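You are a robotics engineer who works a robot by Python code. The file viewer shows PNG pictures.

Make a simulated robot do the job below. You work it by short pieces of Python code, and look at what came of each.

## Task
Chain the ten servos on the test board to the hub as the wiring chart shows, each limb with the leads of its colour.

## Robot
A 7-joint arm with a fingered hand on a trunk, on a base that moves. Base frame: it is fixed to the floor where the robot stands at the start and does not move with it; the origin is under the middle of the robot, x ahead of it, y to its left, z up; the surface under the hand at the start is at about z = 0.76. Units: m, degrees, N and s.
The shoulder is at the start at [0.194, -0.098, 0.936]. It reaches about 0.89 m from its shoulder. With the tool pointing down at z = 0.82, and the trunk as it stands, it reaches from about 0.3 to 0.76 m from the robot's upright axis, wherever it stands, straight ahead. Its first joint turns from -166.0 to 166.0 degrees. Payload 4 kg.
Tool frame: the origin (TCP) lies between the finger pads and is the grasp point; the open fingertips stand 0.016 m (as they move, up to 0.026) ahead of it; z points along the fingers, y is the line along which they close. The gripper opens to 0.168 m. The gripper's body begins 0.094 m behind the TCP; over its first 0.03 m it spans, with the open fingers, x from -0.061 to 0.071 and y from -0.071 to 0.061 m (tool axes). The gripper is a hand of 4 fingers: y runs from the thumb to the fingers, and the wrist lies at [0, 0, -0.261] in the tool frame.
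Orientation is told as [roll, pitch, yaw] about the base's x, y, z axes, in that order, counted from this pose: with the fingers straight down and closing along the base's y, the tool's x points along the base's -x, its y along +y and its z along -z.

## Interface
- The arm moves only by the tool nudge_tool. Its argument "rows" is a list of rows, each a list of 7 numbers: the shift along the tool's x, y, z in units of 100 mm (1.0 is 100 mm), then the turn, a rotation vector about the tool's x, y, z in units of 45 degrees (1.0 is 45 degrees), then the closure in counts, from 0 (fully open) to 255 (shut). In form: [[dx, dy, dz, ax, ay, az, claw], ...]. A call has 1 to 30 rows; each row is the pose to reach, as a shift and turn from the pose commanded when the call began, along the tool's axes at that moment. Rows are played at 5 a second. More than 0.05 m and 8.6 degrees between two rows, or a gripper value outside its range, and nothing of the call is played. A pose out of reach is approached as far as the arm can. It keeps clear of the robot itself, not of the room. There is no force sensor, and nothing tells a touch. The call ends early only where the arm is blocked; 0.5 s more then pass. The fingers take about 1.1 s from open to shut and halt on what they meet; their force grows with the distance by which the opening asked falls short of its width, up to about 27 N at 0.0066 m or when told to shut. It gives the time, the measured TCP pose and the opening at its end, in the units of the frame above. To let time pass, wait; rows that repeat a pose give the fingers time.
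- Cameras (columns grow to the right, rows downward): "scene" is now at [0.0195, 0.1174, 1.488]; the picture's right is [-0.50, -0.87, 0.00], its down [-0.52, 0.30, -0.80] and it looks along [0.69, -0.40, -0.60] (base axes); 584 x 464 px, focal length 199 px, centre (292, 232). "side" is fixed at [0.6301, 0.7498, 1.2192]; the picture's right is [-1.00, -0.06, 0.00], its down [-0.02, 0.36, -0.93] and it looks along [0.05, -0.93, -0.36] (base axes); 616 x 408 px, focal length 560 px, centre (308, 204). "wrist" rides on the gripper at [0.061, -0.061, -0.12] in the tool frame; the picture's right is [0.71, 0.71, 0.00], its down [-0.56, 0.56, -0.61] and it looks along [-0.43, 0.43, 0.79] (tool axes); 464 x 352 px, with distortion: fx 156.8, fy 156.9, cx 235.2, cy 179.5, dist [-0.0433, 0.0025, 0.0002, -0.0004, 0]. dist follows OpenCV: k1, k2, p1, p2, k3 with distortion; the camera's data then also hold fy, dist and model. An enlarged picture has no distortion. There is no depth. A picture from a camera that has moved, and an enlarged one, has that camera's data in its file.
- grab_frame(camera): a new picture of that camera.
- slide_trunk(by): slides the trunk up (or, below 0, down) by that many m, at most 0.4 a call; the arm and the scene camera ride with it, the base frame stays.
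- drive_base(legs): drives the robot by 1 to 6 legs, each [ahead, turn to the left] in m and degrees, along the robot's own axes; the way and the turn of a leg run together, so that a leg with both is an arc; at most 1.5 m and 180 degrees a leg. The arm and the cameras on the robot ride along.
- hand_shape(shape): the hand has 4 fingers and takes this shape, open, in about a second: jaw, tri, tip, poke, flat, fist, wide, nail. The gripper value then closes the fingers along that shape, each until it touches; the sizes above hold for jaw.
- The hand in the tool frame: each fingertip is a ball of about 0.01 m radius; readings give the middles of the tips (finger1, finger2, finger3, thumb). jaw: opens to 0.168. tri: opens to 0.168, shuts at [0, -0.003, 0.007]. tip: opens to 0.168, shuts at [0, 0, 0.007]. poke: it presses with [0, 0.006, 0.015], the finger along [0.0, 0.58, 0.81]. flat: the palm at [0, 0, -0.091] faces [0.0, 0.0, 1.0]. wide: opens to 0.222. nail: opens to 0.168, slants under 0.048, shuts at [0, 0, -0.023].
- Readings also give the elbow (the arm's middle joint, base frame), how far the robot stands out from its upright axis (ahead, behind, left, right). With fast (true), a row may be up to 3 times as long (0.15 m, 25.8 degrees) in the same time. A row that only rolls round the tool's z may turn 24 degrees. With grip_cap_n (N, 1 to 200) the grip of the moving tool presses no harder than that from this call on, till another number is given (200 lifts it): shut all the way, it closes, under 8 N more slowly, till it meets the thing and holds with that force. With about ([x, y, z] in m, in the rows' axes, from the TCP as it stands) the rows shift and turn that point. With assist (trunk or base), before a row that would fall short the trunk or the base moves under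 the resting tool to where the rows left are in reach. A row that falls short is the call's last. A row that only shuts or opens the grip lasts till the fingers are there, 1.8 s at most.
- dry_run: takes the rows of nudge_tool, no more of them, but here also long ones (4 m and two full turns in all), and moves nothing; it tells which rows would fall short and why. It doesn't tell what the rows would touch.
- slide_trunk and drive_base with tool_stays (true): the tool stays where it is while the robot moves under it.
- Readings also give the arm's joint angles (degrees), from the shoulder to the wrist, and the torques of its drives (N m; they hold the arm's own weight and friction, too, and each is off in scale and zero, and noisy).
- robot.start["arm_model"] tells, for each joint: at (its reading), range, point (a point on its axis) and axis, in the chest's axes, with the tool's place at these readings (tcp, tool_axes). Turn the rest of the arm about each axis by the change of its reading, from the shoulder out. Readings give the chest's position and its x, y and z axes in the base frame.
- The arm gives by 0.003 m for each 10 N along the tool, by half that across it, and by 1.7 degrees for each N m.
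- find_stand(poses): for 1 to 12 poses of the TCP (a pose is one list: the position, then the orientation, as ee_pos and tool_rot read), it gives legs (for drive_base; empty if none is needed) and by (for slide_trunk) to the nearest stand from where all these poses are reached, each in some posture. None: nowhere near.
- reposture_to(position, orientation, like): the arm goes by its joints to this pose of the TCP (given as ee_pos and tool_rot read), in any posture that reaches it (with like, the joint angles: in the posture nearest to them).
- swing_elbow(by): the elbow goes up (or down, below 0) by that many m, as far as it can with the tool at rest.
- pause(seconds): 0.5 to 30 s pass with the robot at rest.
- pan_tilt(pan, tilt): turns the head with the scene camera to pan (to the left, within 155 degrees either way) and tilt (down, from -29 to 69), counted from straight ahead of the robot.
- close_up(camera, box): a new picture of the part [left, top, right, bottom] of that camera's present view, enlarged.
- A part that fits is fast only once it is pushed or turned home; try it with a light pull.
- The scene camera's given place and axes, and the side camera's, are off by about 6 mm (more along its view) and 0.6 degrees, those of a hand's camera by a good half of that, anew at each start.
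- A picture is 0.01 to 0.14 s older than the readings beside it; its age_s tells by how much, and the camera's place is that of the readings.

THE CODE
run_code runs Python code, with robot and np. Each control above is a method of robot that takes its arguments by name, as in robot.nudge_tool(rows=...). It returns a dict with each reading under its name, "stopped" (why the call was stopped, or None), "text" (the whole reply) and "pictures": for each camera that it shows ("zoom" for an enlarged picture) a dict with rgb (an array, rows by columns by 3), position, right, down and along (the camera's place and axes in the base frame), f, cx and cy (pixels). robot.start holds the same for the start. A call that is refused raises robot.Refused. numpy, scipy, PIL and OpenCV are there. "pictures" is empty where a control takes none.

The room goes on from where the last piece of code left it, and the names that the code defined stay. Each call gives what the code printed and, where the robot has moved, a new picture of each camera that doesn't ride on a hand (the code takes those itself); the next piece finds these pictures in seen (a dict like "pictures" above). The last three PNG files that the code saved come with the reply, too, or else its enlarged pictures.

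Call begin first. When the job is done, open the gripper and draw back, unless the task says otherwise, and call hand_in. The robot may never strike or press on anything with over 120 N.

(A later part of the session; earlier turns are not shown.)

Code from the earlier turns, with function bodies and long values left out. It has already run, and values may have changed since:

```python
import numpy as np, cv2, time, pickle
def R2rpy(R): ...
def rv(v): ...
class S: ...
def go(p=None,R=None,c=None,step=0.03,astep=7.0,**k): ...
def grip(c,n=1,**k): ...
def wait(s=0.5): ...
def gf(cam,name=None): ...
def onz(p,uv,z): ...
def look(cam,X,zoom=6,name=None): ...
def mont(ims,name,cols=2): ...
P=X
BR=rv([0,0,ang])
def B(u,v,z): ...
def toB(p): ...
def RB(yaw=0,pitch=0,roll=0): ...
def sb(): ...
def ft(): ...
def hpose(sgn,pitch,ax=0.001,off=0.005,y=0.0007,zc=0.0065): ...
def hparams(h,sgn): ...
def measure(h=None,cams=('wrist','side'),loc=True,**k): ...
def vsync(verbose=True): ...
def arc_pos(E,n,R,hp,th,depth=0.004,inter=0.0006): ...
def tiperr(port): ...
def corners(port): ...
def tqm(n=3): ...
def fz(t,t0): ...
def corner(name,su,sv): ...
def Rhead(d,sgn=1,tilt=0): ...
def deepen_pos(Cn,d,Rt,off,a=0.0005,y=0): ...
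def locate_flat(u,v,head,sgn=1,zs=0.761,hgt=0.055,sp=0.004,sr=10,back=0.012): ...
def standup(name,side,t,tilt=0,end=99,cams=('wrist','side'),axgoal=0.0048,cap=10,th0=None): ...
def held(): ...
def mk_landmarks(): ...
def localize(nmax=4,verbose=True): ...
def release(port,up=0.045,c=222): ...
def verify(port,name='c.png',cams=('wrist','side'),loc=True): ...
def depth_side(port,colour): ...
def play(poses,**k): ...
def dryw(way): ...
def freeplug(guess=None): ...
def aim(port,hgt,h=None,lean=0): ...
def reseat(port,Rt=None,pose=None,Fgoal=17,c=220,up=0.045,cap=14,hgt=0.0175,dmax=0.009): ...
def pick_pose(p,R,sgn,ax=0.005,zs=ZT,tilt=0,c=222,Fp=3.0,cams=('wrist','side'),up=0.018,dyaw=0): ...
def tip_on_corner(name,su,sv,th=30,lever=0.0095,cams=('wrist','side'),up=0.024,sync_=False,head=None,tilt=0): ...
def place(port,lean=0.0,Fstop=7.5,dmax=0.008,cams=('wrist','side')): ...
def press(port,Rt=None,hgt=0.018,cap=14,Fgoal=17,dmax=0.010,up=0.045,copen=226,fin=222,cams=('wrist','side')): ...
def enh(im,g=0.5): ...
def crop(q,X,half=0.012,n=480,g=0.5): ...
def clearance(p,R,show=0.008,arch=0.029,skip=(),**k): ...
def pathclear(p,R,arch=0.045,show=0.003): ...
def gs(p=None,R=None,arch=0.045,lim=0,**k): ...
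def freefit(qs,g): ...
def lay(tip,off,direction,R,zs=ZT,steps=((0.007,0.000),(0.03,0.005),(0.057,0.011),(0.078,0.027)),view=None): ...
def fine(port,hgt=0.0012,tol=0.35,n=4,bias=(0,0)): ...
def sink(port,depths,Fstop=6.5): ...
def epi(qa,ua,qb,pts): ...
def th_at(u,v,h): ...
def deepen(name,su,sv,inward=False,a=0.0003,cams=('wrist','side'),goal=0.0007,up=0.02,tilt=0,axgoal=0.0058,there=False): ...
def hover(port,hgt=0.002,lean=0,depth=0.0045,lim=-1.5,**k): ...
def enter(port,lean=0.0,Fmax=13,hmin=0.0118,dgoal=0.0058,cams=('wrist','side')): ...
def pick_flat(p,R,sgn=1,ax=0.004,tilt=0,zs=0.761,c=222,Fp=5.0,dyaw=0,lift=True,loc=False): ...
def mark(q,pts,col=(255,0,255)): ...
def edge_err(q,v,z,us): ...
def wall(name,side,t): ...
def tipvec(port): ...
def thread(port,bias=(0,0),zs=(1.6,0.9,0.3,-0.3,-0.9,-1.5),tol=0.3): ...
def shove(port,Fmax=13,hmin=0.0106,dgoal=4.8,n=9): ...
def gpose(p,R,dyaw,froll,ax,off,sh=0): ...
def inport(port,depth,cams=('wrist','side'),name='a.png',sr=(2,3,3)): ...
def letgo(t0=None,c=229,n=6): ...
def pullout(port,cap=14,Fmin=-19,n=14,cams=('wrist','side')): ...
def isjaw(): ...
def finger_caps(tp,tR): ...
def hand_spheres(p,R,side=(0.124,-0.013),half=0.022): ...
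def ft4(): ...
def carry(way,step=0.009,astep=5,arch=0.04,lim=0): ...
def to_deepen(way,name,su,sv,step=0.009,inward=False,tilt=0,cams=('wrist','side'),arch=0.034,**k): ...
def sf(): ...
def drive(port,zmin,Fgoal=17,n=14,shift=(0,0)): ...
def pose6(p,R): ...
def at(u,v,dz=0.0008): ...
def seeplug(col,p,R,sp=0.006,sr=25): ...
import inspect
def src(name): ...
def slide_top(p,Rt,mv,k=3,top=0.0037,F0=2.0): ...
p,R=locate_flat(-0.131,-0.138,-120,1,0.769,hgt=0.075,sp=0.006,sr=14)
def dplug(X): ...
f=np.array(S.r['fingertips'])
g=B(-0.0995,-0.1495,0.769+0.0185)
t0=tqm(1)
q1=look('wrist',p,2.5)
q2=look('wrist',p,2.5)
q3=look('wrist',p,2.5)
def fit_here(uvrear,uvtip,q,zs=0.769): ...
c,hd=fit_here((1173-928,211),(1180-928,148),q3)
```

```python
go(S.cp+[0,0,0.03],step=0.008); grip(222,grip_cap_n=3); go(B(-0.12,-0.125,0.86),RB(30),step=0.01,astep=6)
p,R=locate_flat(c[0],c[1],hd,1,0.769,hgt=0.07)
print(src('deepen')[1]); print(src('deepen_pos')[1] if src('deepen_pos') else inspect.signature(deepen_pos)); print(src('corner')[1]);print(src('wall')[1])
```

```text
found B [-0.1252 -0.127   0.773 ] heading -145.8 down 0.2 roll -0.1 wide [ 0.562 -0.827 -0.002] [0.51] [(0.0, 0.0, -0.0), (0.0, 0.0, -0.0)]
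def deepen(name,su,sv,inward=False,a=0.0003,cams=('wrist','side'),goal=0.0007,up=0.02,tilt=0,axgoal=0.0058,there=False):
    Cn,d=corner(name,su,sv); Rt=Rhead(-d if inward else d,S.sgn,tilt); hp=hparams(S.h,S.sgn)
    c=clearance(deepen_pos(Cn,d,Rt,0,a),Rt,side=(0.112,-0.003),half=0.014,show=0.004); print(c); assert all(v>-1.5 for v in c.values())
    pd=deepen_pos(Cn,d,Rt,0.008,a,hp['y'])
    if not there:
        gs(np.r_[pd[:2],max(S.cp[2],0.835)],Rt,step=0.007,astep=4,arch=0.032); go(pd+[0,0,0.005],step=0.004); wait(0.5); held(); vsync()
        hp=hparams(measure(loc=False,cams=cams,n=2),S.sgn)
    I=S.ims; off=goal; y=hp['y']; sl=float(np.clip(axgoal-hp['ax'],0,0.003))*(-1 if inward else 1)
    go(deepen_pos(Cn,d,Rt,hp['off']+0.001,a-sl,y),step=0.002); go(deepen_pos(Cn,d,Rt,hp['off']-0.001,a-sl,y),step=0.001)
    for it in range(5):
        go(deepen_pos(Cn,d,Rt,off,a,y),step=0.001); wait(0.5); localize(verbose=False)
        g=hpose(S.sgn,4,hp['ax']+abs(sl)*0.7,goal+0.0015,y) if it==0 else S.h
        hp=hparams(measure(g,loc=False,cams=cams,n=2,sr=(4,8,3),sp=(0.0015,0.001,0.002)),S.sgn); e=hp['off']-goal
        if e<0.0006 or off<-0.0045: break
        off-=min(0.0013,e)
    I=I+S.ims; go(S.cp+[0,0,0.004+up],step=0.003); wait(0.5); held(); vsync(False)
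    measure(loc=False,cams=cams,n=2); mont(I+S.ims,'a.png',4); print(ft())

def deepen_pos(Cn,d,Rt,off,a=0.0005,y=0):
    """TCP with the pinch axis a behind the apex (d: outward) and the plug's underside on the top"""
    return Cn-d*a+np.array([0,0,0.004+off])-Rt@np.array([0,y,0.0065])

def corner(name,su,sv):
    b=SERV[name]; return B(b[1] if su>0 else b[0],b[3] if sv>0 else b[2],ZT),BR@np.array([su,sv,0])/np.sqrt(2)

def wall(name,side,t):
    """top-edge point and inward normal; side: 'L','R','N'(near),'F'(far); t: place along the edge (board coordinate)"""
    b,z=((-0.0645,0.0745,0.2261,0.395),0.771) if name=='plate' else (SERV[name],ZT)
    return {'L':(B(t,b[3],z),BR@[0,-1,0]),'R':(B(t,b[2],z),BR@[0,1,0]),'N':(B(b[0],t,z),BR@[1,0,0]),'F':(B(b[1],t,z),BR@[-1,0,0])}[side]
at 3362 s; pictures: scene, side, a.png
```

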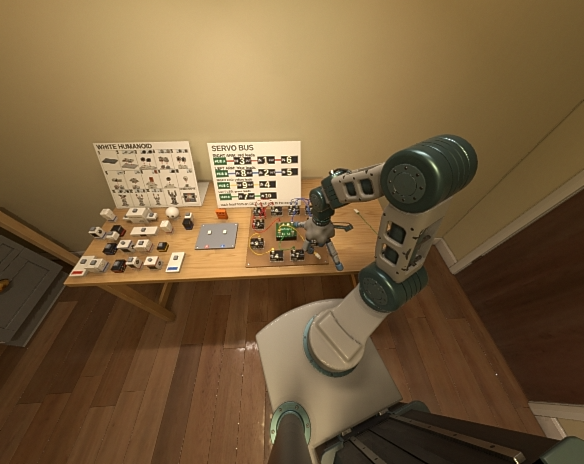

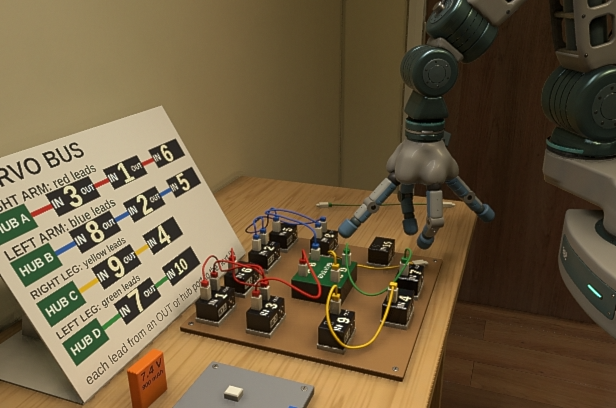

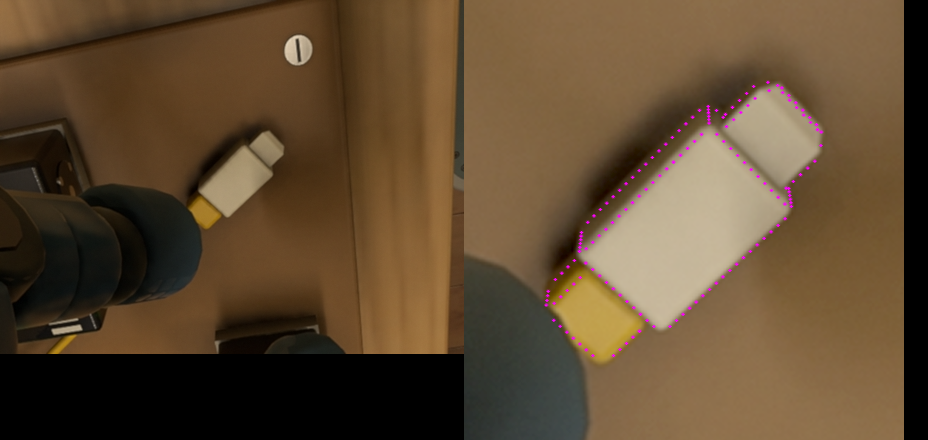

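```python
ok=pick_flat(p,R,1,ax=0.004,zs=0.769,Fp=7,dyaw=-5); print(ok,ft(),toB(S.cp))
if ok:
    u,v,_=toB(S.cp)
    to_deepen([(B(u,v,0.832),S.cR),(B(-0.095,-0.145,0.836),RB(42))],'10',-1,-1,goal=0.0005)
    print(hparams(S.h,S.sgn))
```

```text
{}
seen B [-0.1252 -0.1275  0.773 ] heading -145.7 down 0.5 roll 0.1 wide [ 0.564 -0.826  0.001] [0.47] [(0.0, 0.1, -0.1)]
down -0.0026 7.3 w=21.8 f2=[-0.2 19.4  6.2] th=[ -0.2 -19.3   6.1] side=[124.6 -12.6] z=0.7862 tq=[-10.48, -2.28]
w=7.8 f2=[-0.6 13.3  7. ] th=[ -0.5 -12.6   7.1] side=[115.7  -6.6] z=0.7874 tq=[-10.46, -2.36]
w=6.4 f2=[-0.6 13.3  7. ] th=[ -0.5 -12.6   7.1] side=[110.6  -2.4] z=0.8031 tq=[-12.1, -3.47]
{'pitch': -0.9, 'ax': 0.0051, 'off': 0.0065, 'y': -0.0004} skew -3.0 roll 3.8 [0.45] [(0.0, 0.0, -0.0)]
True w=6.4 f2=[-0.6 13.3  7. ] th=[ -0.5 -12.6   7.1] side=[110.6  -2.4] z=0.8018 tq=[-12.1, -3.47] [-0.1219 -0.1252  0.8009]
loc 5 d [ 0.4  0.6 -0.9] sig [0.19 0.32 0.28] res 6.2 tcp-cmd [-0.18  0.08  1.61]
{'pitch': 0.0, 'ax': 0.0049, 'off': 0.0071, 'y': -0.0} skew -2.2 roll 2.9 [0.42, 0.41] [(0.1, 0.2, -0.0)]
{'pinch+1/s10': 0.8, 'pinch-1/s10': 0.8}
{'pitch': 0.9, 'ax': 0.0054, 'off': 0.0005, 'y': 0.0002} skew -0.0 roll 1.2 [0.43, 0.36] [(0.1, 0.3, -0.0)]
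{'pitch': 1.0, 'ax': 0.0051, 'off': 0.0008, 'y': 0.0004} skew 0.6 roll 1.2 [0.43, 0.38] [(0.1, 0.2, -0.0)]
w=5.2 f2=[ 0.  11.2  6.3] th=[  0.6 -11.1   5.8] side=[110.6  -2.4] z=0.8384 tq=[-13.01, -4.2]
{'pitch': 1.0, 'ax': 0.0051, 'off': 0.0008, 'y': 0.0004}
at 3383 s; pictures: scene, side, a.png
```

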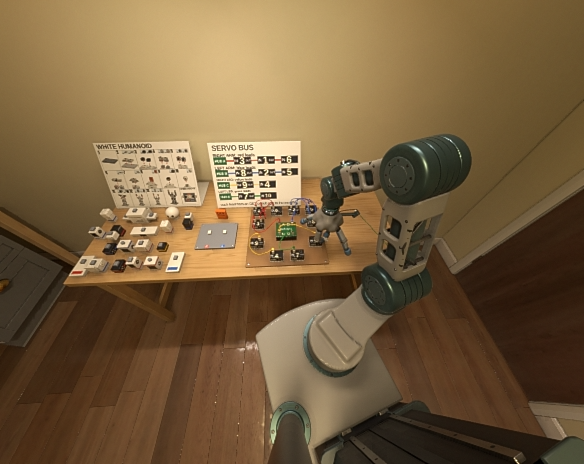

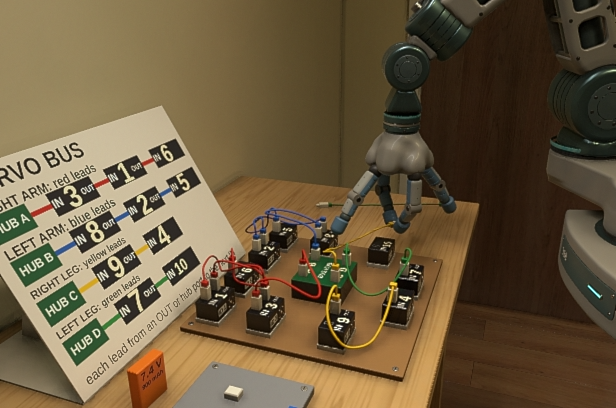

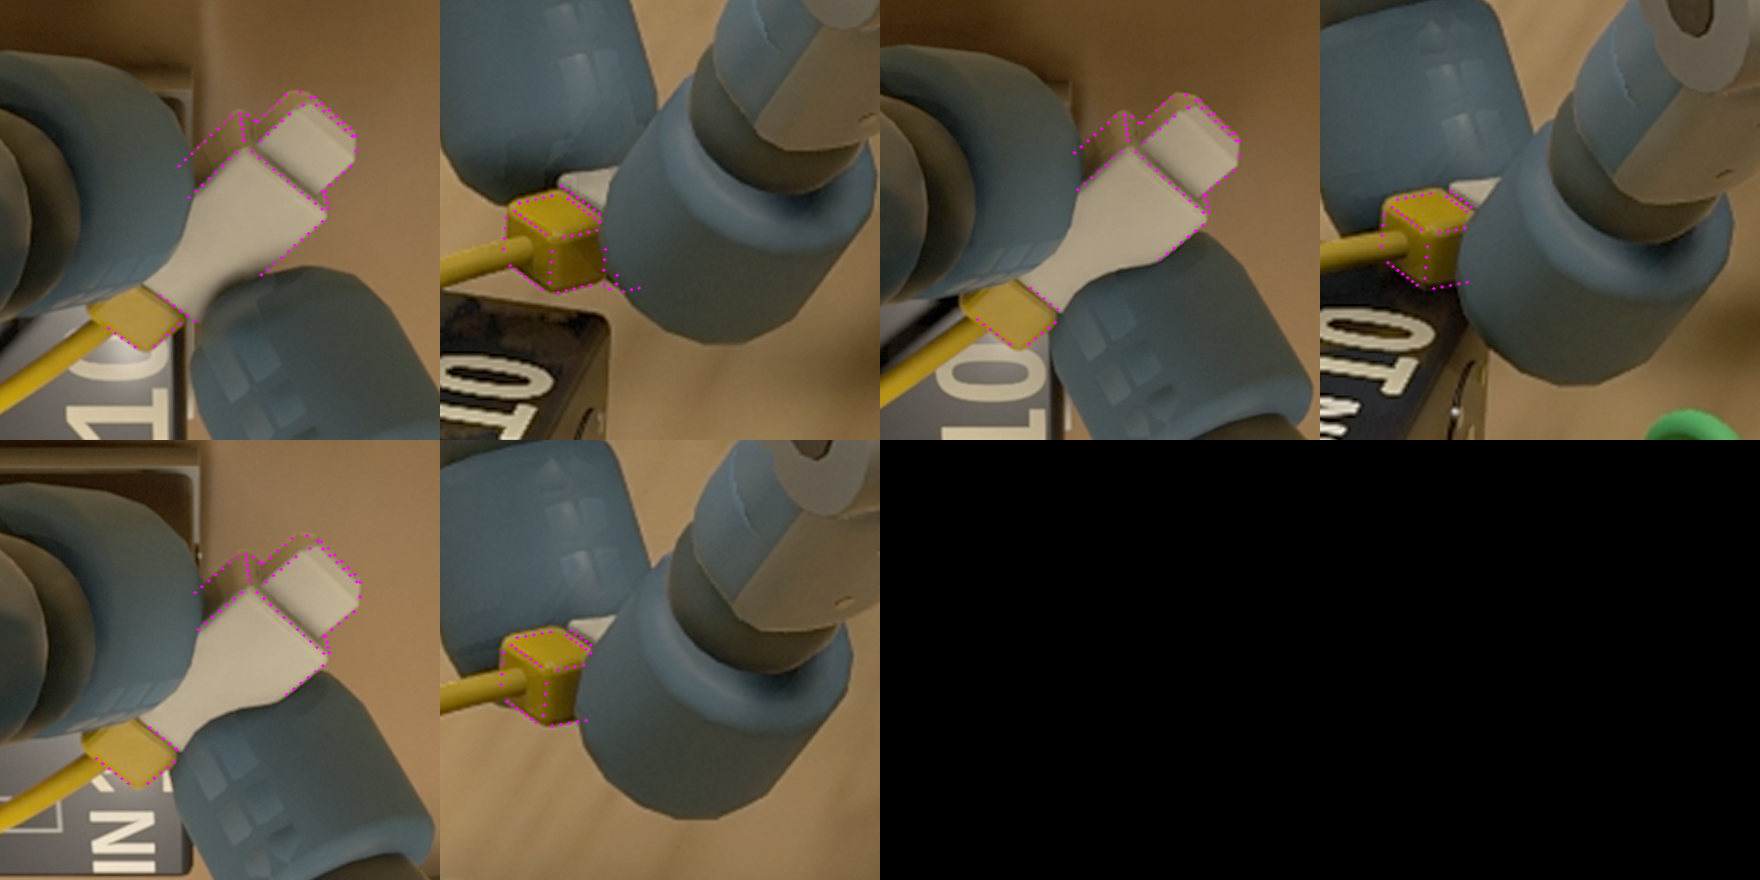

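```python
h=tip_on_corner('10',-1,-1,th=36); print(hparams(S.h,S.sgn)); mont(S.ims+[look('scene',B(-0.05,-0.08,0.8),4)['rgb']],'a.png',4)
hp=hparams(S.h,1)
for side,ts in (('F',(-0.145,-0.135,-0.125,-0.11,-0.104)),('L',(-0.07,-0.06,-0.05))):
    for t in ts:
        E,n=wall('10',side,t); Rt=Rhead(n,1,0)
        print(side,t,R2rpy(BR.T@Rt).round(0),[clearance(arc_pos(E,n,Rt,hp,th,depth=0.003),Rt,side=(0.112,-0.003),half=0.014,show=0.005,arch=0.032) for th in (hp['pitch'],98)])
```

```text
{}
{'pitch': 20.2, 'ax': 0.0051, 'off': -0.0001, 'y': 0.0004} skew -1.2 roll 3.9 [0.47, 0.43] [(0.1, 0.1, -0.0), (0.1, 0.1, -0.0)]
{'pitch': 20.2, 'ax': 0.0051, 'off': -0.0001, 'y': 0.0004}
F -0.145 [0. 0. 0.] [{}, {'side-1/plug_o8': -5.2}]
F -0.135 [0. 0. 0.] [{}, {'side-1/plug_o8': -5.6}]
F -0.125 [0. 0. 0.] [{}, {'side-1/plug_o8': -0.9, 'side-1/plug_i8': -0.7}]
F -0.11 [0. 0. 0.] [{}, {'side-1/plug_i8': -5.7}]
F -0.104 [0. 0. 0.] [{}, {'side-1/plug_i8': -4.9}]
L -0.07 [ 0.  0. 90.] [{}, {}]
L -0.06 [ 0.  0. 90.] [{}, {}]
L -0.05 [ 0.  0. 90.] [{'side-1/plug_C': 4.5}, {}]
at 3390 s; pictures: scene, side
```

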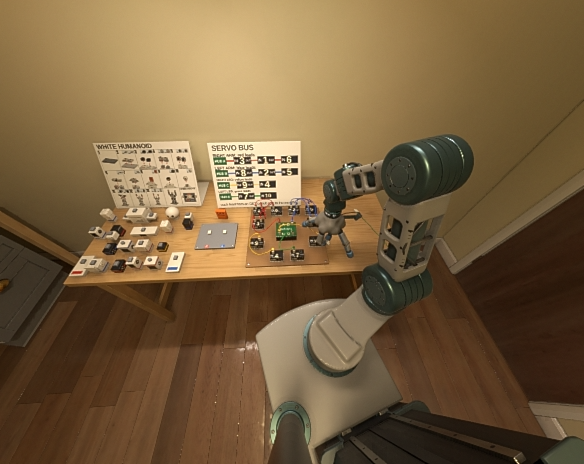

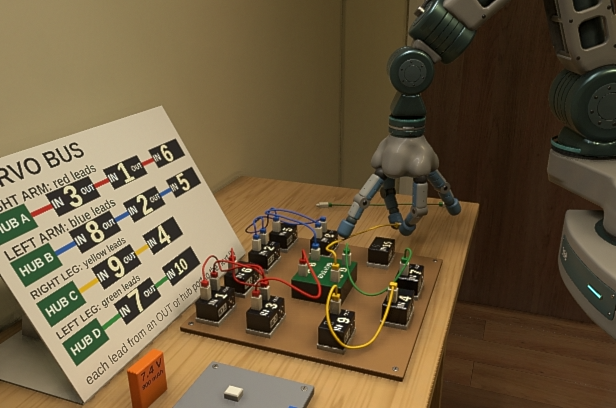

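```python
h=tip_on_corner('10',-1,-1,th=43); print(hparams(S.h,S.sgn))
carry([(B(-0.078,-0.14,0.85),RB(52)),(B(-0.068,-0.085,0.85),RB(85)),(B(-0.066,-0.075,0.845),RB(90))],step=0.006,astep=4); held(); sb()
mont(S.ims+[look('scene',B(-0.05,-0.05,0.8),4)['rgb'],look('side',B(-0.05,-0.05,0.82),2.5)['rgb']],'a.png',4)
```

```text
{}
{'pitch': 34.4, 'ax': 0.005, 'off': -0.0009, 'y': -0.0001} skew -0.5 roll 3.1 [0.42, 0.36] [(0.0, 0.2, -0.8), (0.1, 1.2, -1.0)]
{'pitch': 34.4, 'ax': 0.005, 'off': -0.0009, 'y': -0.0001}
way {'side-1/plug_D': -1.3}
Traceback (most recent call last):
  File "code349", line 2, in <module>
    carry([(B(-0.078,-0.14,0.85),RB(52)),(B(-0.068,-0.085,0.85),RB(85)),(B(-0.066,-0.075,0.845),RB(90))],step=0.006,astep=4); held(); sb()
    ~~~~~^^^^^^^^^^^^^^^^^^^^^^^^^^^^^^^^^^^^^^^^^^^^^^^^^^^^^^^^^^^^^^^^^^^^^^^^^^^^^^^^^^^^^^^^^^^^^^^^^^^^^^^^^^^^^^^^^^^
AssertionError: way not clear
at 3397 s; pictures: scene, side, a.png
```

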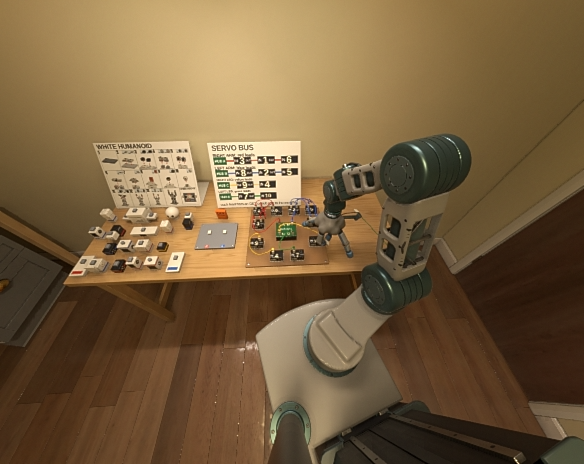

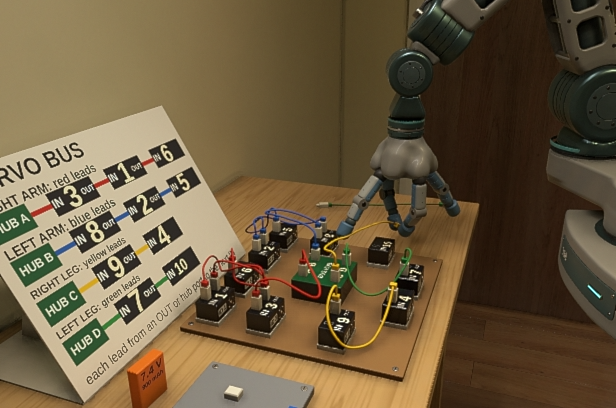

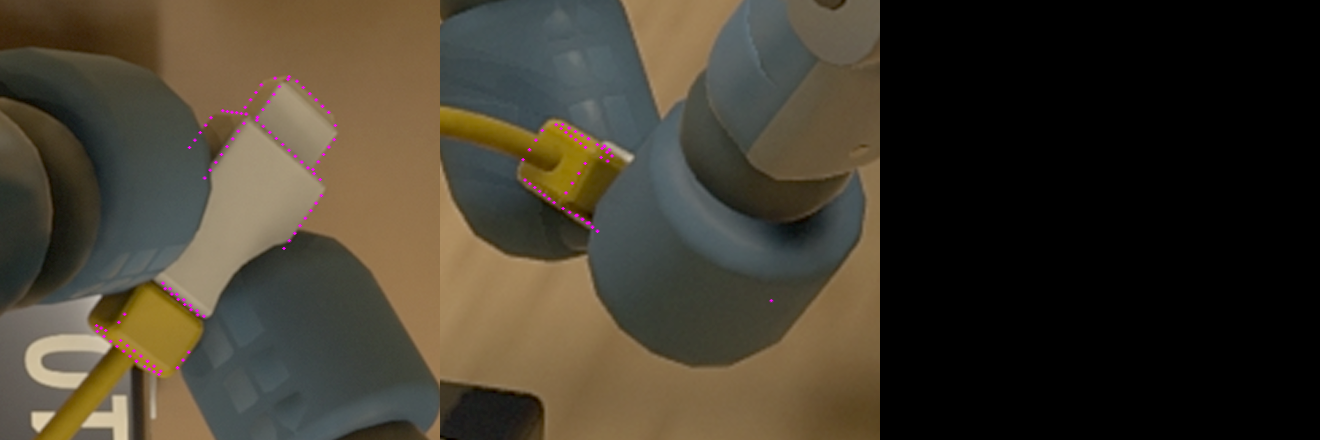

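```python
carry([(B(-0.08,-0.145,0.875),RB(50)),(B(-0.075,-0.125,0.878),RB(88)),(B(-0.068,-0.078,0.872),RB(90)),(B(-0.067,-0.075,0.845),RB(90))],step=0.006,astep=4); held(); sb()
mont([look('scene',B(-0.05,-0.05,0.8),4)['rgb'],look('side',B(-0.05,-0.05,0.82),2.5)['rgb'],gf('wrist')['rgb']],'a.png',3)
```

```text
t 3404.7 B [-0.0661 -0.0764  0.8449] cmdB [-0.067 -0.075  0.845] rotB [ 0.5  0.  90.1] w 0.0054 q [68.0, -80.6, 16.6, 120.2, -0.4, 43.6, -150.0]
at 3405 s; pictures: scene, side, a.png
```

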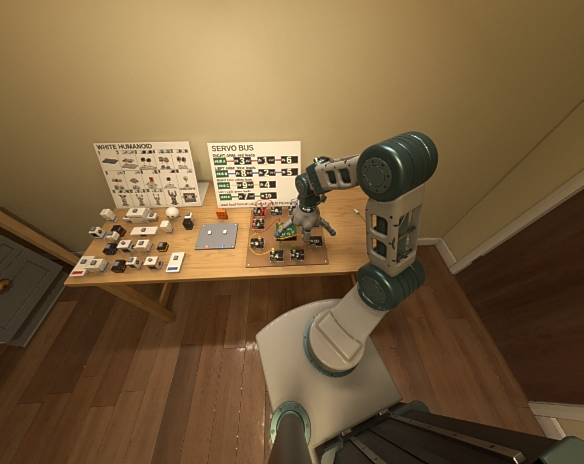

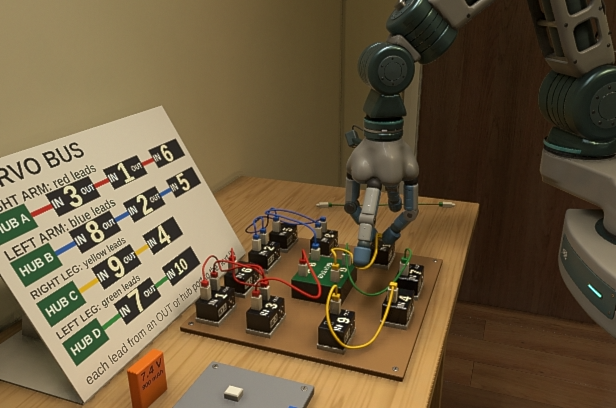

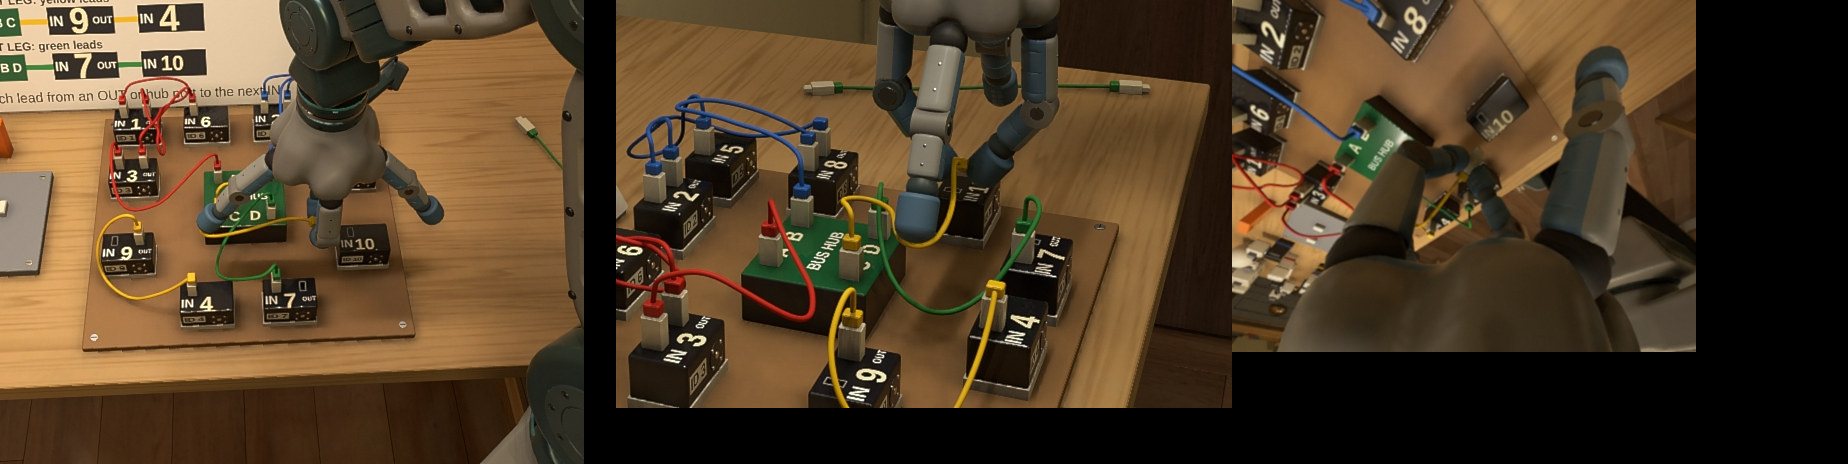

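```python
standup('10','L',-0.067,0,end=98); print(hparams(S.h,S.sgn))
```

```text
{}
loc 6 d [ 1.  -1.3  0.9] sig [0.22 0.17 0.13] res 24.4 tcp-cmd [-1.03 -0.2   0.31]
{'pitch': 31.9, 'ax': 0.0051, 'off': -0.0006, 'y': -0.0002} skew -1.5 roll 2.4 [0.44, 0.31] [(1.0, 2.2, -1.2)]
{'pitch': 44.3, 'ax': 0.0051, 'off': 0.0002, 'y': 0.0001} skew -0.6 roll 2.9 [0.33, 0.37] [(0.0, 0.1, -0.1)]
{'pitch': 89.7, 'ax': 0.0036, 'off': 0.0028, 'y': 0.0} skew -2.4 roll -1.5 [0.41, 0.38] [(0.0, 0.1, -0.5), (0.0, 0.1, -0.5), (0.0, 0.1, -0.6)]
w=5.9 f2=[-0.3 11.4  6.7] th=[ 0.5 -9.8  4.9] side=[97.8  4.2] z=0.8397 tq=[-14.34, -4.32]
{'pitch': 89.7, 'ax': 0.0036, 'off': 0.0028, 'y': 0.0}
at 3418 s; pictures: scene, side, a.png
```

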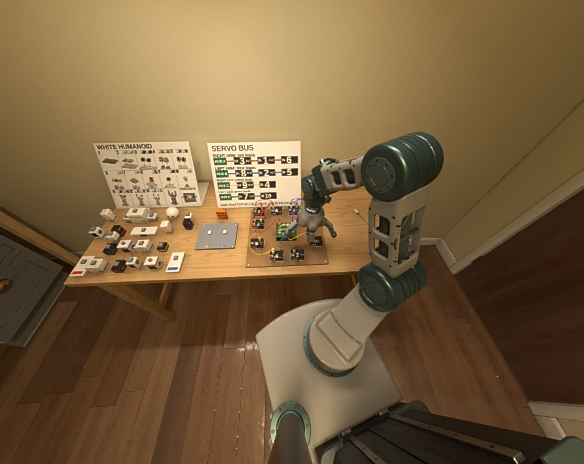

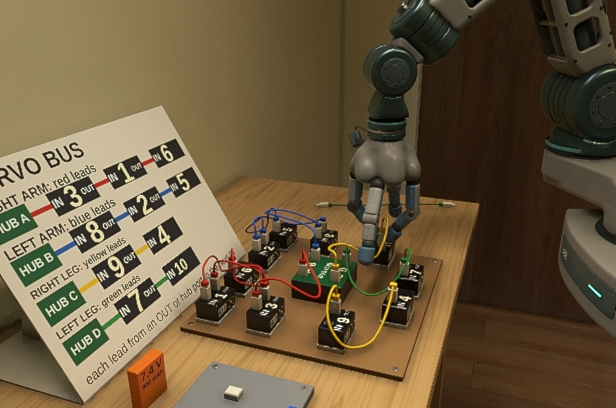

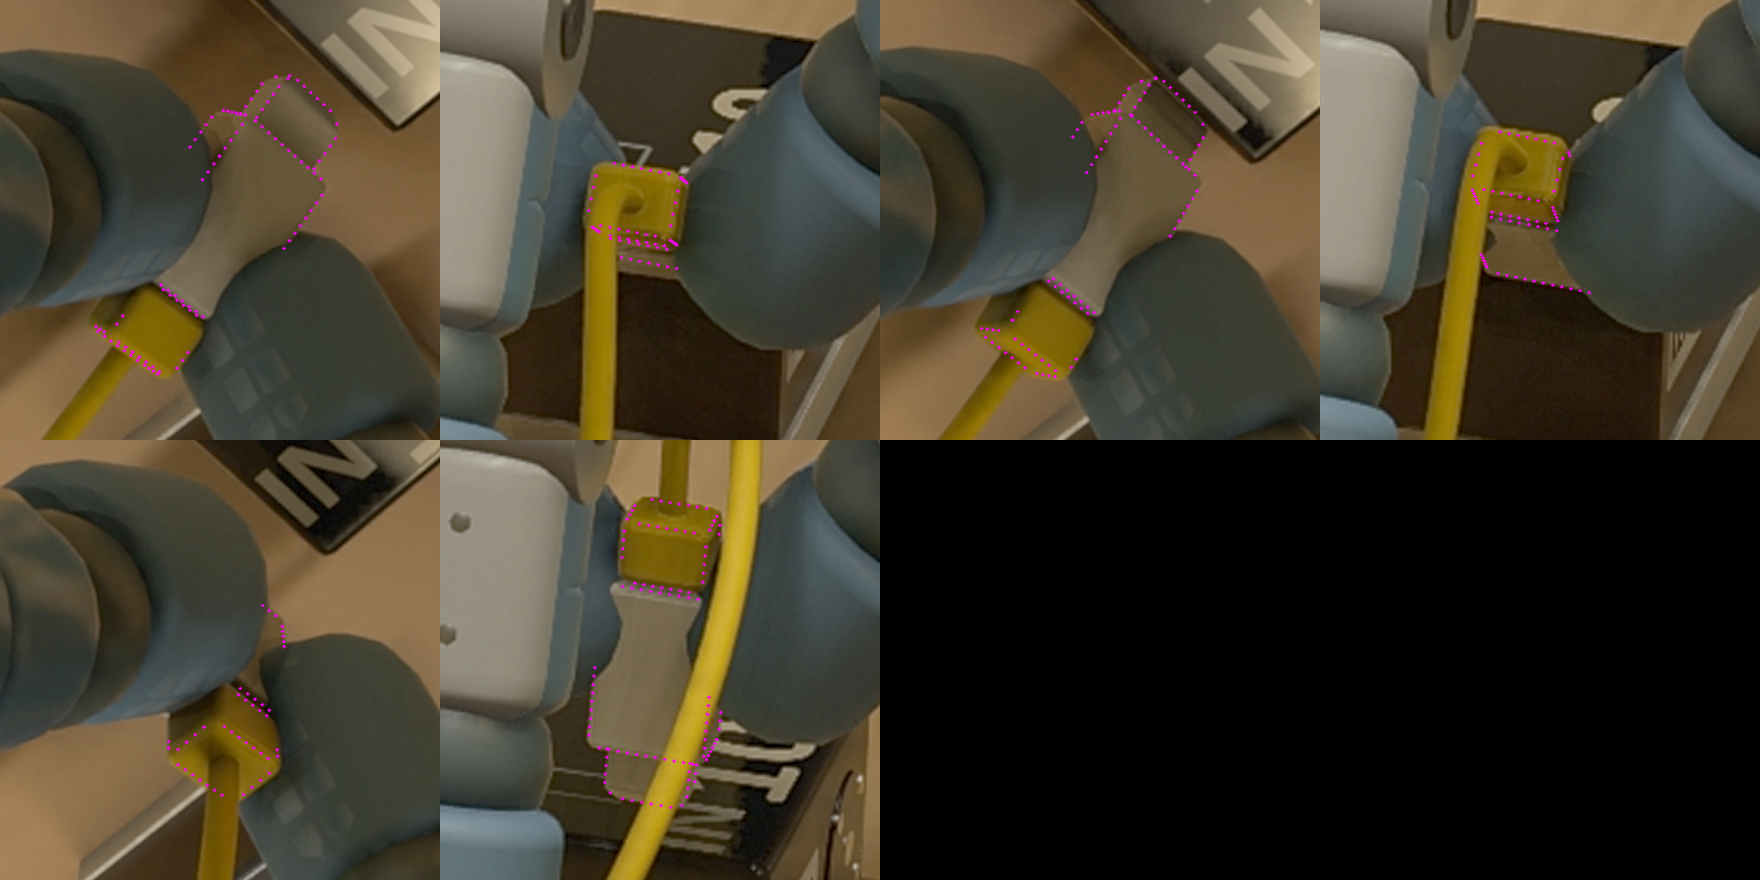

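```python
Cn,d=corner('10',-1,-1); Rt=Rhead(d,1,0)
def edgepos(dist,dz=-0.003): return Cn+d*dist+[0,0,dz]-Rt@np.array([0,hparams(S.h,1)['y'],0.0065])
for dist in (0.012,0.004): print(clearance(edgepos(dist),Rt,side=(0.098,0.004),half=0.011,show=0.006))
carry([(B(-0.067,-0.085,0.878),RB(90)),(B(-0.078,-0.13,0.878),RB(85)),(B(-0.088,-0.161,0.872),RB(45)),(edgepos(0.013)+[0,0,0.03],Rt)],step=0.006,astep=4); held(); wait(0.5); vsync()
go(edgepos(0.013),step=0.004); wait(0.5); held(); vsync(False); measure(loc=False,n=2)
mont(S.ims+[look('scene',B(-0.05,-0.08,0.8),4)['rgb'],look('side',B(-0.05,-0.08,0.82),2.5)['rgb']],'a.png',4)
```

```text
{}
{'pinch+1/s10': 1.1, 'pinch-1/s10': 1.1}
loc 7 d [ 0.1  0.4 -0.2] sig [0.18 0.28 0.28] res 12.6 tcp-cmd [-0.26  0.17 -0.83]
{'pitch': 88.3, 'ax': 0.0027, 'off': 0.0025, 'y': 0.0003} skew -1.0 roll 2.0 [0.45, 0.31] [(0.0, 0.1, -0.0)]
at 3428 s; pictures: scene, side
```

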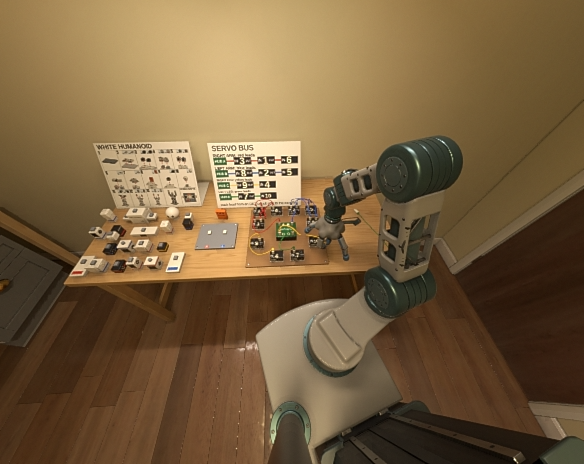

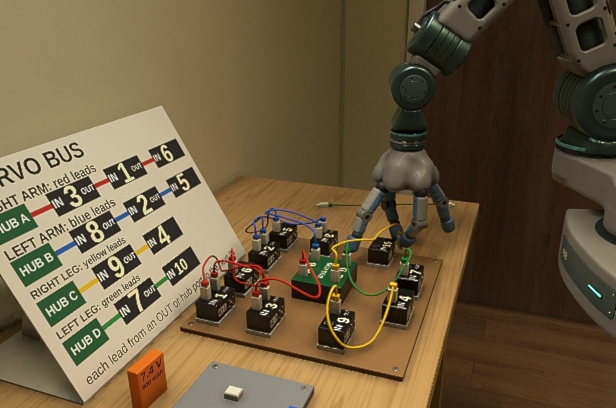

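```python
go(edgepos(0.007),step=0.0015); grip(255,grip_cap_n=4); I=[]
for dist in (0.0052,0.0043,0.0035,0.0028):
    go(edgepos(dist),step=0.001); wait(0.5); localize(verbose=False)
    hp=hparams(measure(loc=False,n=2,sp=(0.001,0.0007,0.001)),1); print(dist,round(float((S.p+S.R@[0,0,0.0065]-Cn)@d),4),ft()); I=S.ims
    if hp['off']<0.0009: break
mont(I,'a.png',4)
```

```text
{'pitch': 90.3, 'ax': 0.0038, 'off': 0.0021, 'y': 0.0003} skew -0.8 roll 2.2 [0.45, 0.24] [(0.0, 0.1, -0.0)]
0.0052 0.0059 w=4.4 f2=[-0.3 11.4  6.7] th=[  0.4 -10.5   6.3] side=[106.5   0.7] z=0.8063 tq=[-14.75, -4.46]
{'pitch': 90.4, 'ax': 0.0037, 'off': 0.0017, 'y': -0.0} skew -0.9 roll 1.7 [0.44, 0.24] [(0.1, 0.1, -0.1)]
0.0043 0.0054 w=4.4 f2=[-0.3 11.4  6.7] th=[  0.4 -10.5   6.3] side=[106.5   0.7] z=0.8062 tq=[-14.53, -4.88]
{'pitch': 83.7, 'ax': 0.0049, 'off': -0.0008, 'y': 0.0001} skew -2.2 roll 2.9 [0.39, 0.19] [(0.0, 0.1, -0.1)]
0.0035 0.0035 w=4.5 f2=[-0.3 11.4  6.7] th=[  0.  -10.    6.3] side=[106.5   0.7] z=0.8063 tq=[-14.23, -3.87]
at 3433 s; pictures: scene, side, a.png
```

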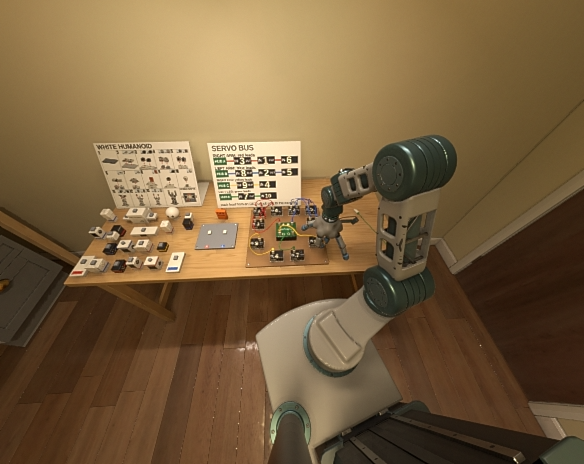

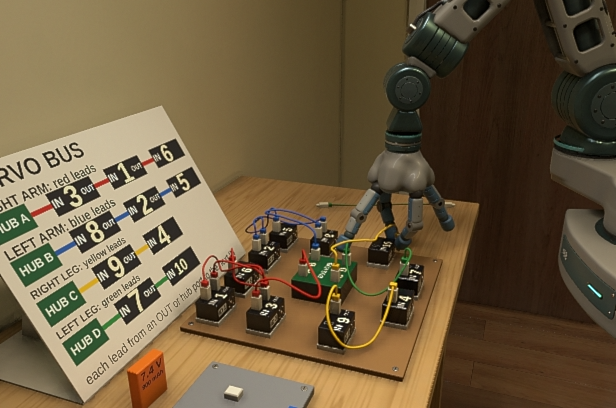

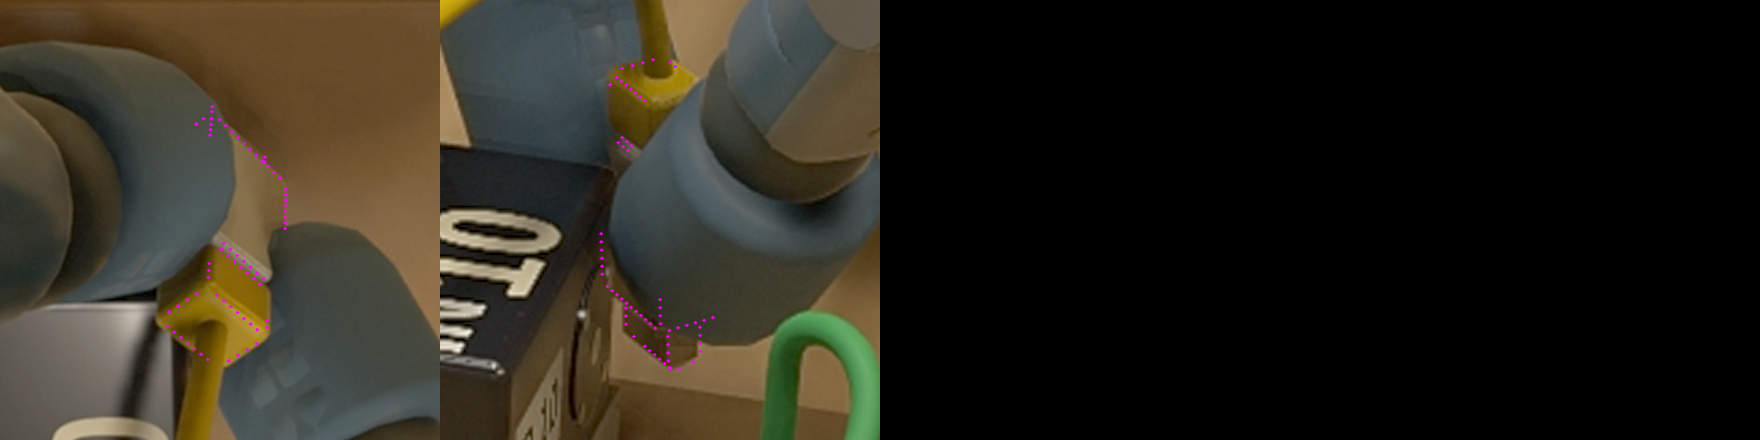

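```python
go(edgepos(0.005),step=0.001); grip(255,grip_cap_n=10); go(edgepos(0.011),step=0.002); go(S.cp+[0,0,0.035],step=0.005); wait(0.5); held(); vsync(False)
hp=hparams(measure(hpose(1,87,0.004,0.0,0),loc=False,n=4,sr=(3,10,3)),1); print(ft()); mont(S.ims,'a.png',4)
```

```text
{'pitch': 82.9, 'ax': 0.0035, 'off': -0.0011, 'y': 0.0001} skew -2.4 roll 0.3 [0.39, 0.26] [(0.1, 0.2, -0.1), (0.5, 1.9, -1.1), (0.5, 1.9, -1.1)]
w=5.1 f2=[-0.3 11.4  6.7] th=[-0.3 -8.7  5.2] side=[98.6  5.2] z=0.8409 tq=[-12.72, -3.94]
at 3437 s; pictures: scene, side, a.png
```

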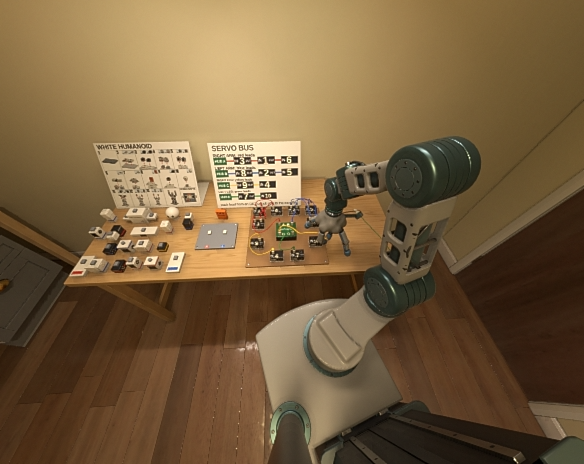

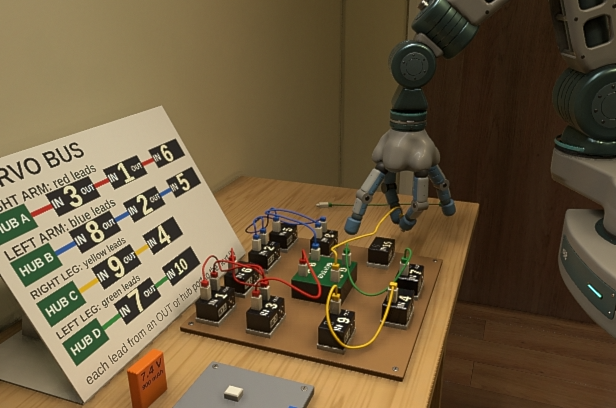

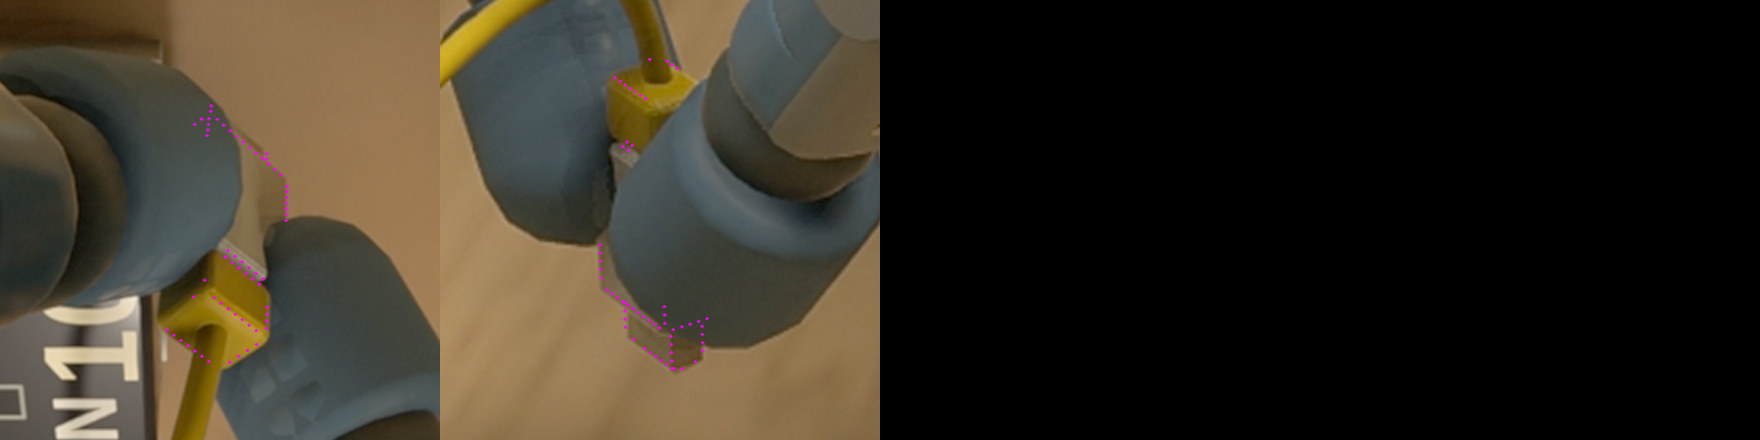

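```python
def held():
    f=np.array(S.r['fingertips'])
    if f[1,1]-f[3,1]<0.0185: raise RuntimeError('plug lost '+ft())
carry([(B(-0.09,-0.15,0.88),RB(45)),(B(-0.115,-0.08,0.885),RB(35)),(B(-0.13,0.0,0.885),RB(0)),(B(-0.11,0.08,0.885),RB(-50)),(B(-0.05,0.145,0.885),RB(-90))],step=0.008,astep=5); wait(0.5); held(); vsync(); sb()
hp=hparams(measure(loc=False,n=3,sr=(3,10,3)),1); I=S.ims
qs=[look('scene',P['i9'],7),look('side',P['i9'],4),look('wrist',P['i9'],3)]; mont([q['rgb'] for q in qs]+I,'a.png',3)
```

```text
loc 12 d [-0.2  0.3 -0.1] sig [0.22 0.2  0.2 ] res 4.6 tcp-cmd [-1.14 -0.69  1.33]
t 3448.3 B [-0.0511  0.1443  0.8863] cmdB [-0.0511  0.1443  0.8863] rotB [  0.2   0.1 -89.9] w 0.0043 q [38.2, -72.6, 24.7, 98.2, 0.2, 57.0, 51.3]
{'pitch': 81.4, 'ax': 0.0044, 'off': -0.0007, 'y': -0.0001} skew -3.1 roll 2.2 [0.32, 0.43] [(0.0, 0.1, -0.0), (0.0, 0.0, -0.1)]
at 3448 s; pictures: scene, side, a.png
```

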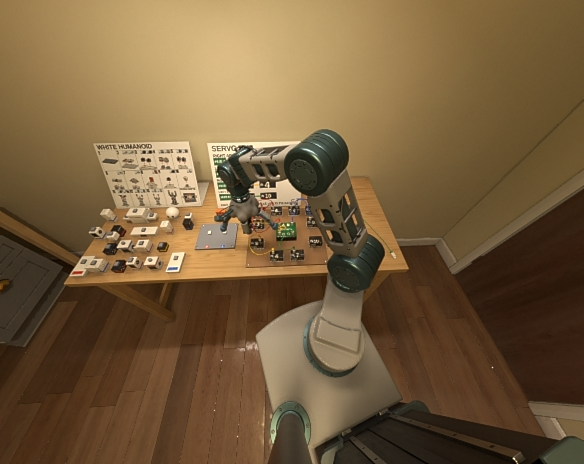

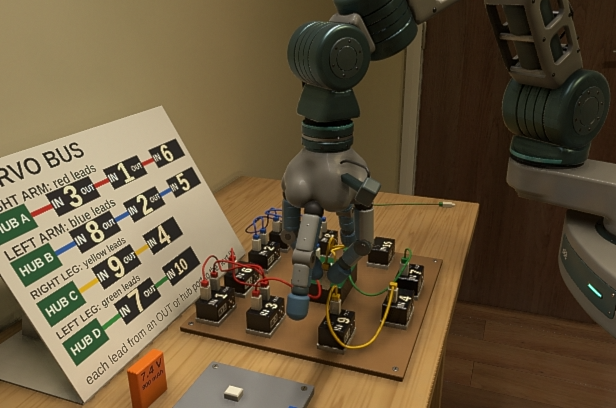

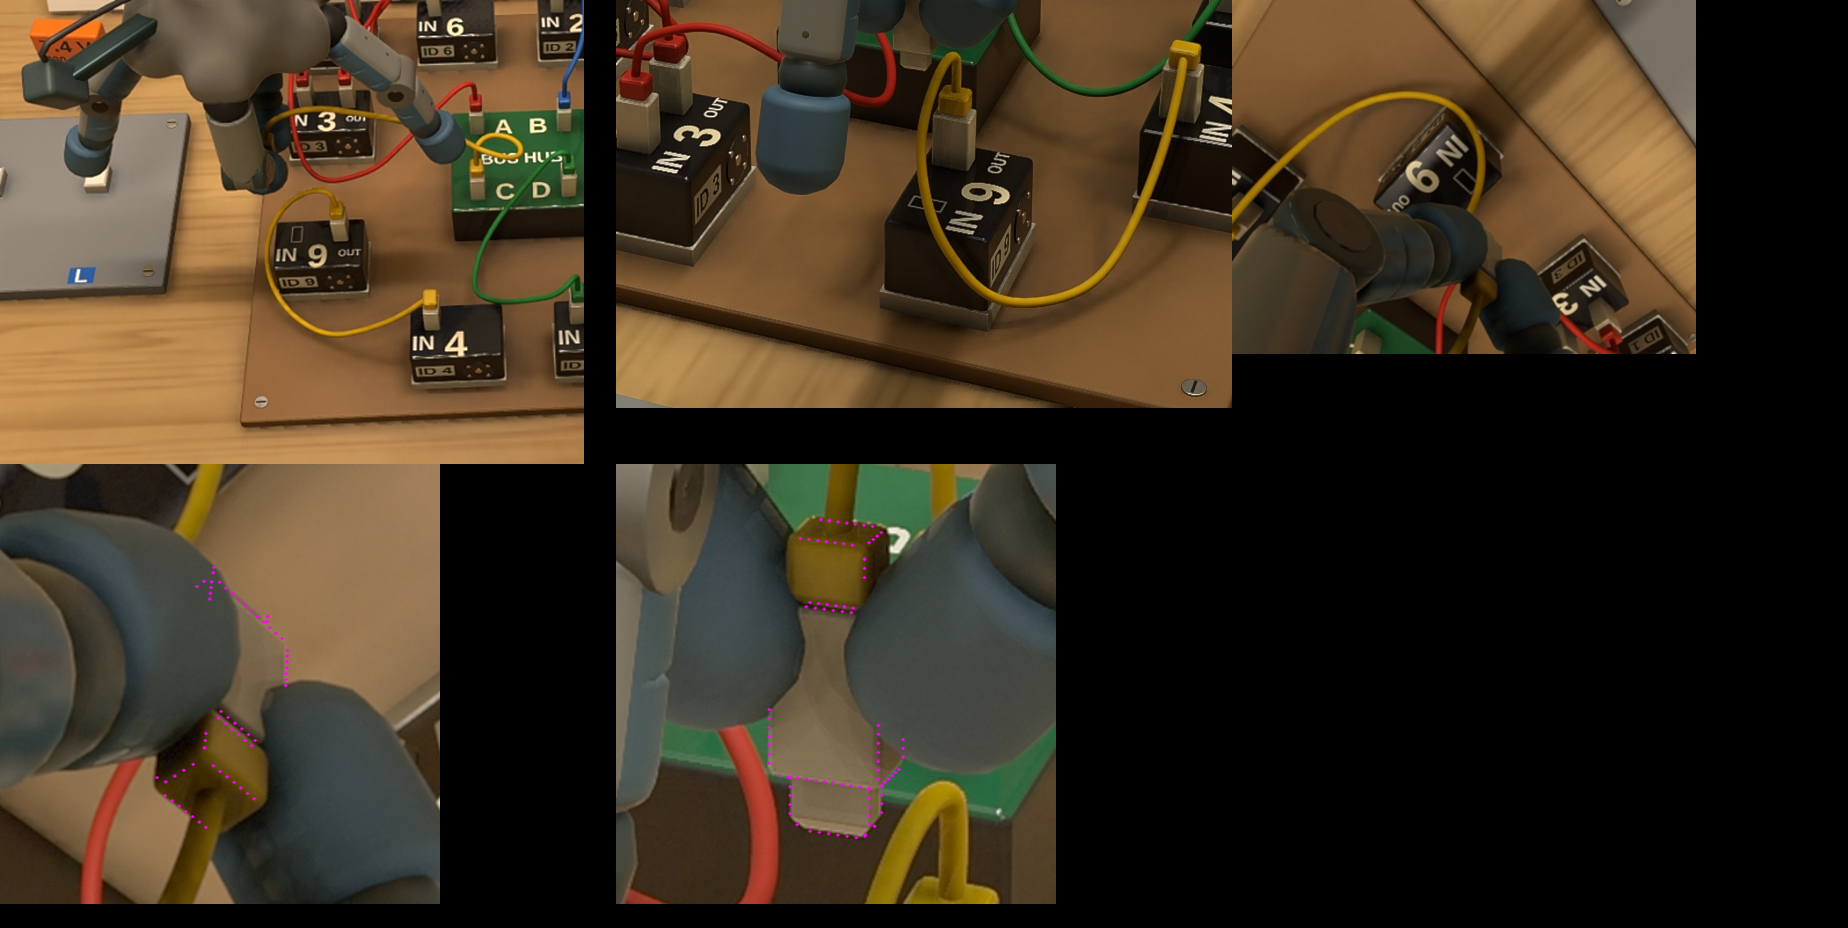

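```python
pt,Rt=aim('i9',0.005); print(toB(pt),R2rpy(BR.T@Rt))
Rz=lambda a: rv([0,0,a])
way=[(pt+BR@[0.043,0.008,0.045],Rz(-24)@Rt),(pt+BR@[0.043,0.008,0.0],Rz(-24)@Rt),(pt+BR@[0.02,0.004,0.0],Rz(-13)@Rt),(pt,Rt)]
print([R2rpy(BR.T@w[1]).round(0) for w in way])
carry(way[:2],step=0.006,astep=4,arch=0.036); wait(0.5); held(); q1=look('side',P['i9']+[0,0,0.02],4)
carry(way[2:],step=0.003,astep=3,arch=0.033); wait(0.5); held(); vsync()
measure(loc=False,extra=corners('i9'),sr=(2,8,2)); tiperr('i9')
mont([q1['rgb'],look('side',P['i9']+[0,0,0.02],4)['rgb'],look('wrist',P['i9'],3)['rgb']]+S.ims,'a.png',3)
```

```text
[-0.0537  0.1391  0.8361] [  3.1722  -8.6315 -88.321 ]
[array([   3.,   -9., -112.]), array([   3.,   -9., -112.]), array([   3.,   -9., -101.]), array([  3.,  -9., -88.])]
loc 7 d [-0.2  0.1 -0.9] sig [0.19 0.14 0.18] res 0.7 tcp-cmd [ 0.4   1.02 -0.82]
{'pitch': 83.0, 'ax': 0.0039, 'off': -0.0012, 'y': -0.0005} skew -2.2 roll 2.8 [0.31, 0.37] [(0.0, 0.1, -0.2), (0.0, 0.1, -0.3)]
  i9: tip du 0.38 dv 1.02 dz 4.67 mm; tilt about u -1.4 v -1.2 yaw -0.9
at 3456 s; pictures: scene, side, a.png
```

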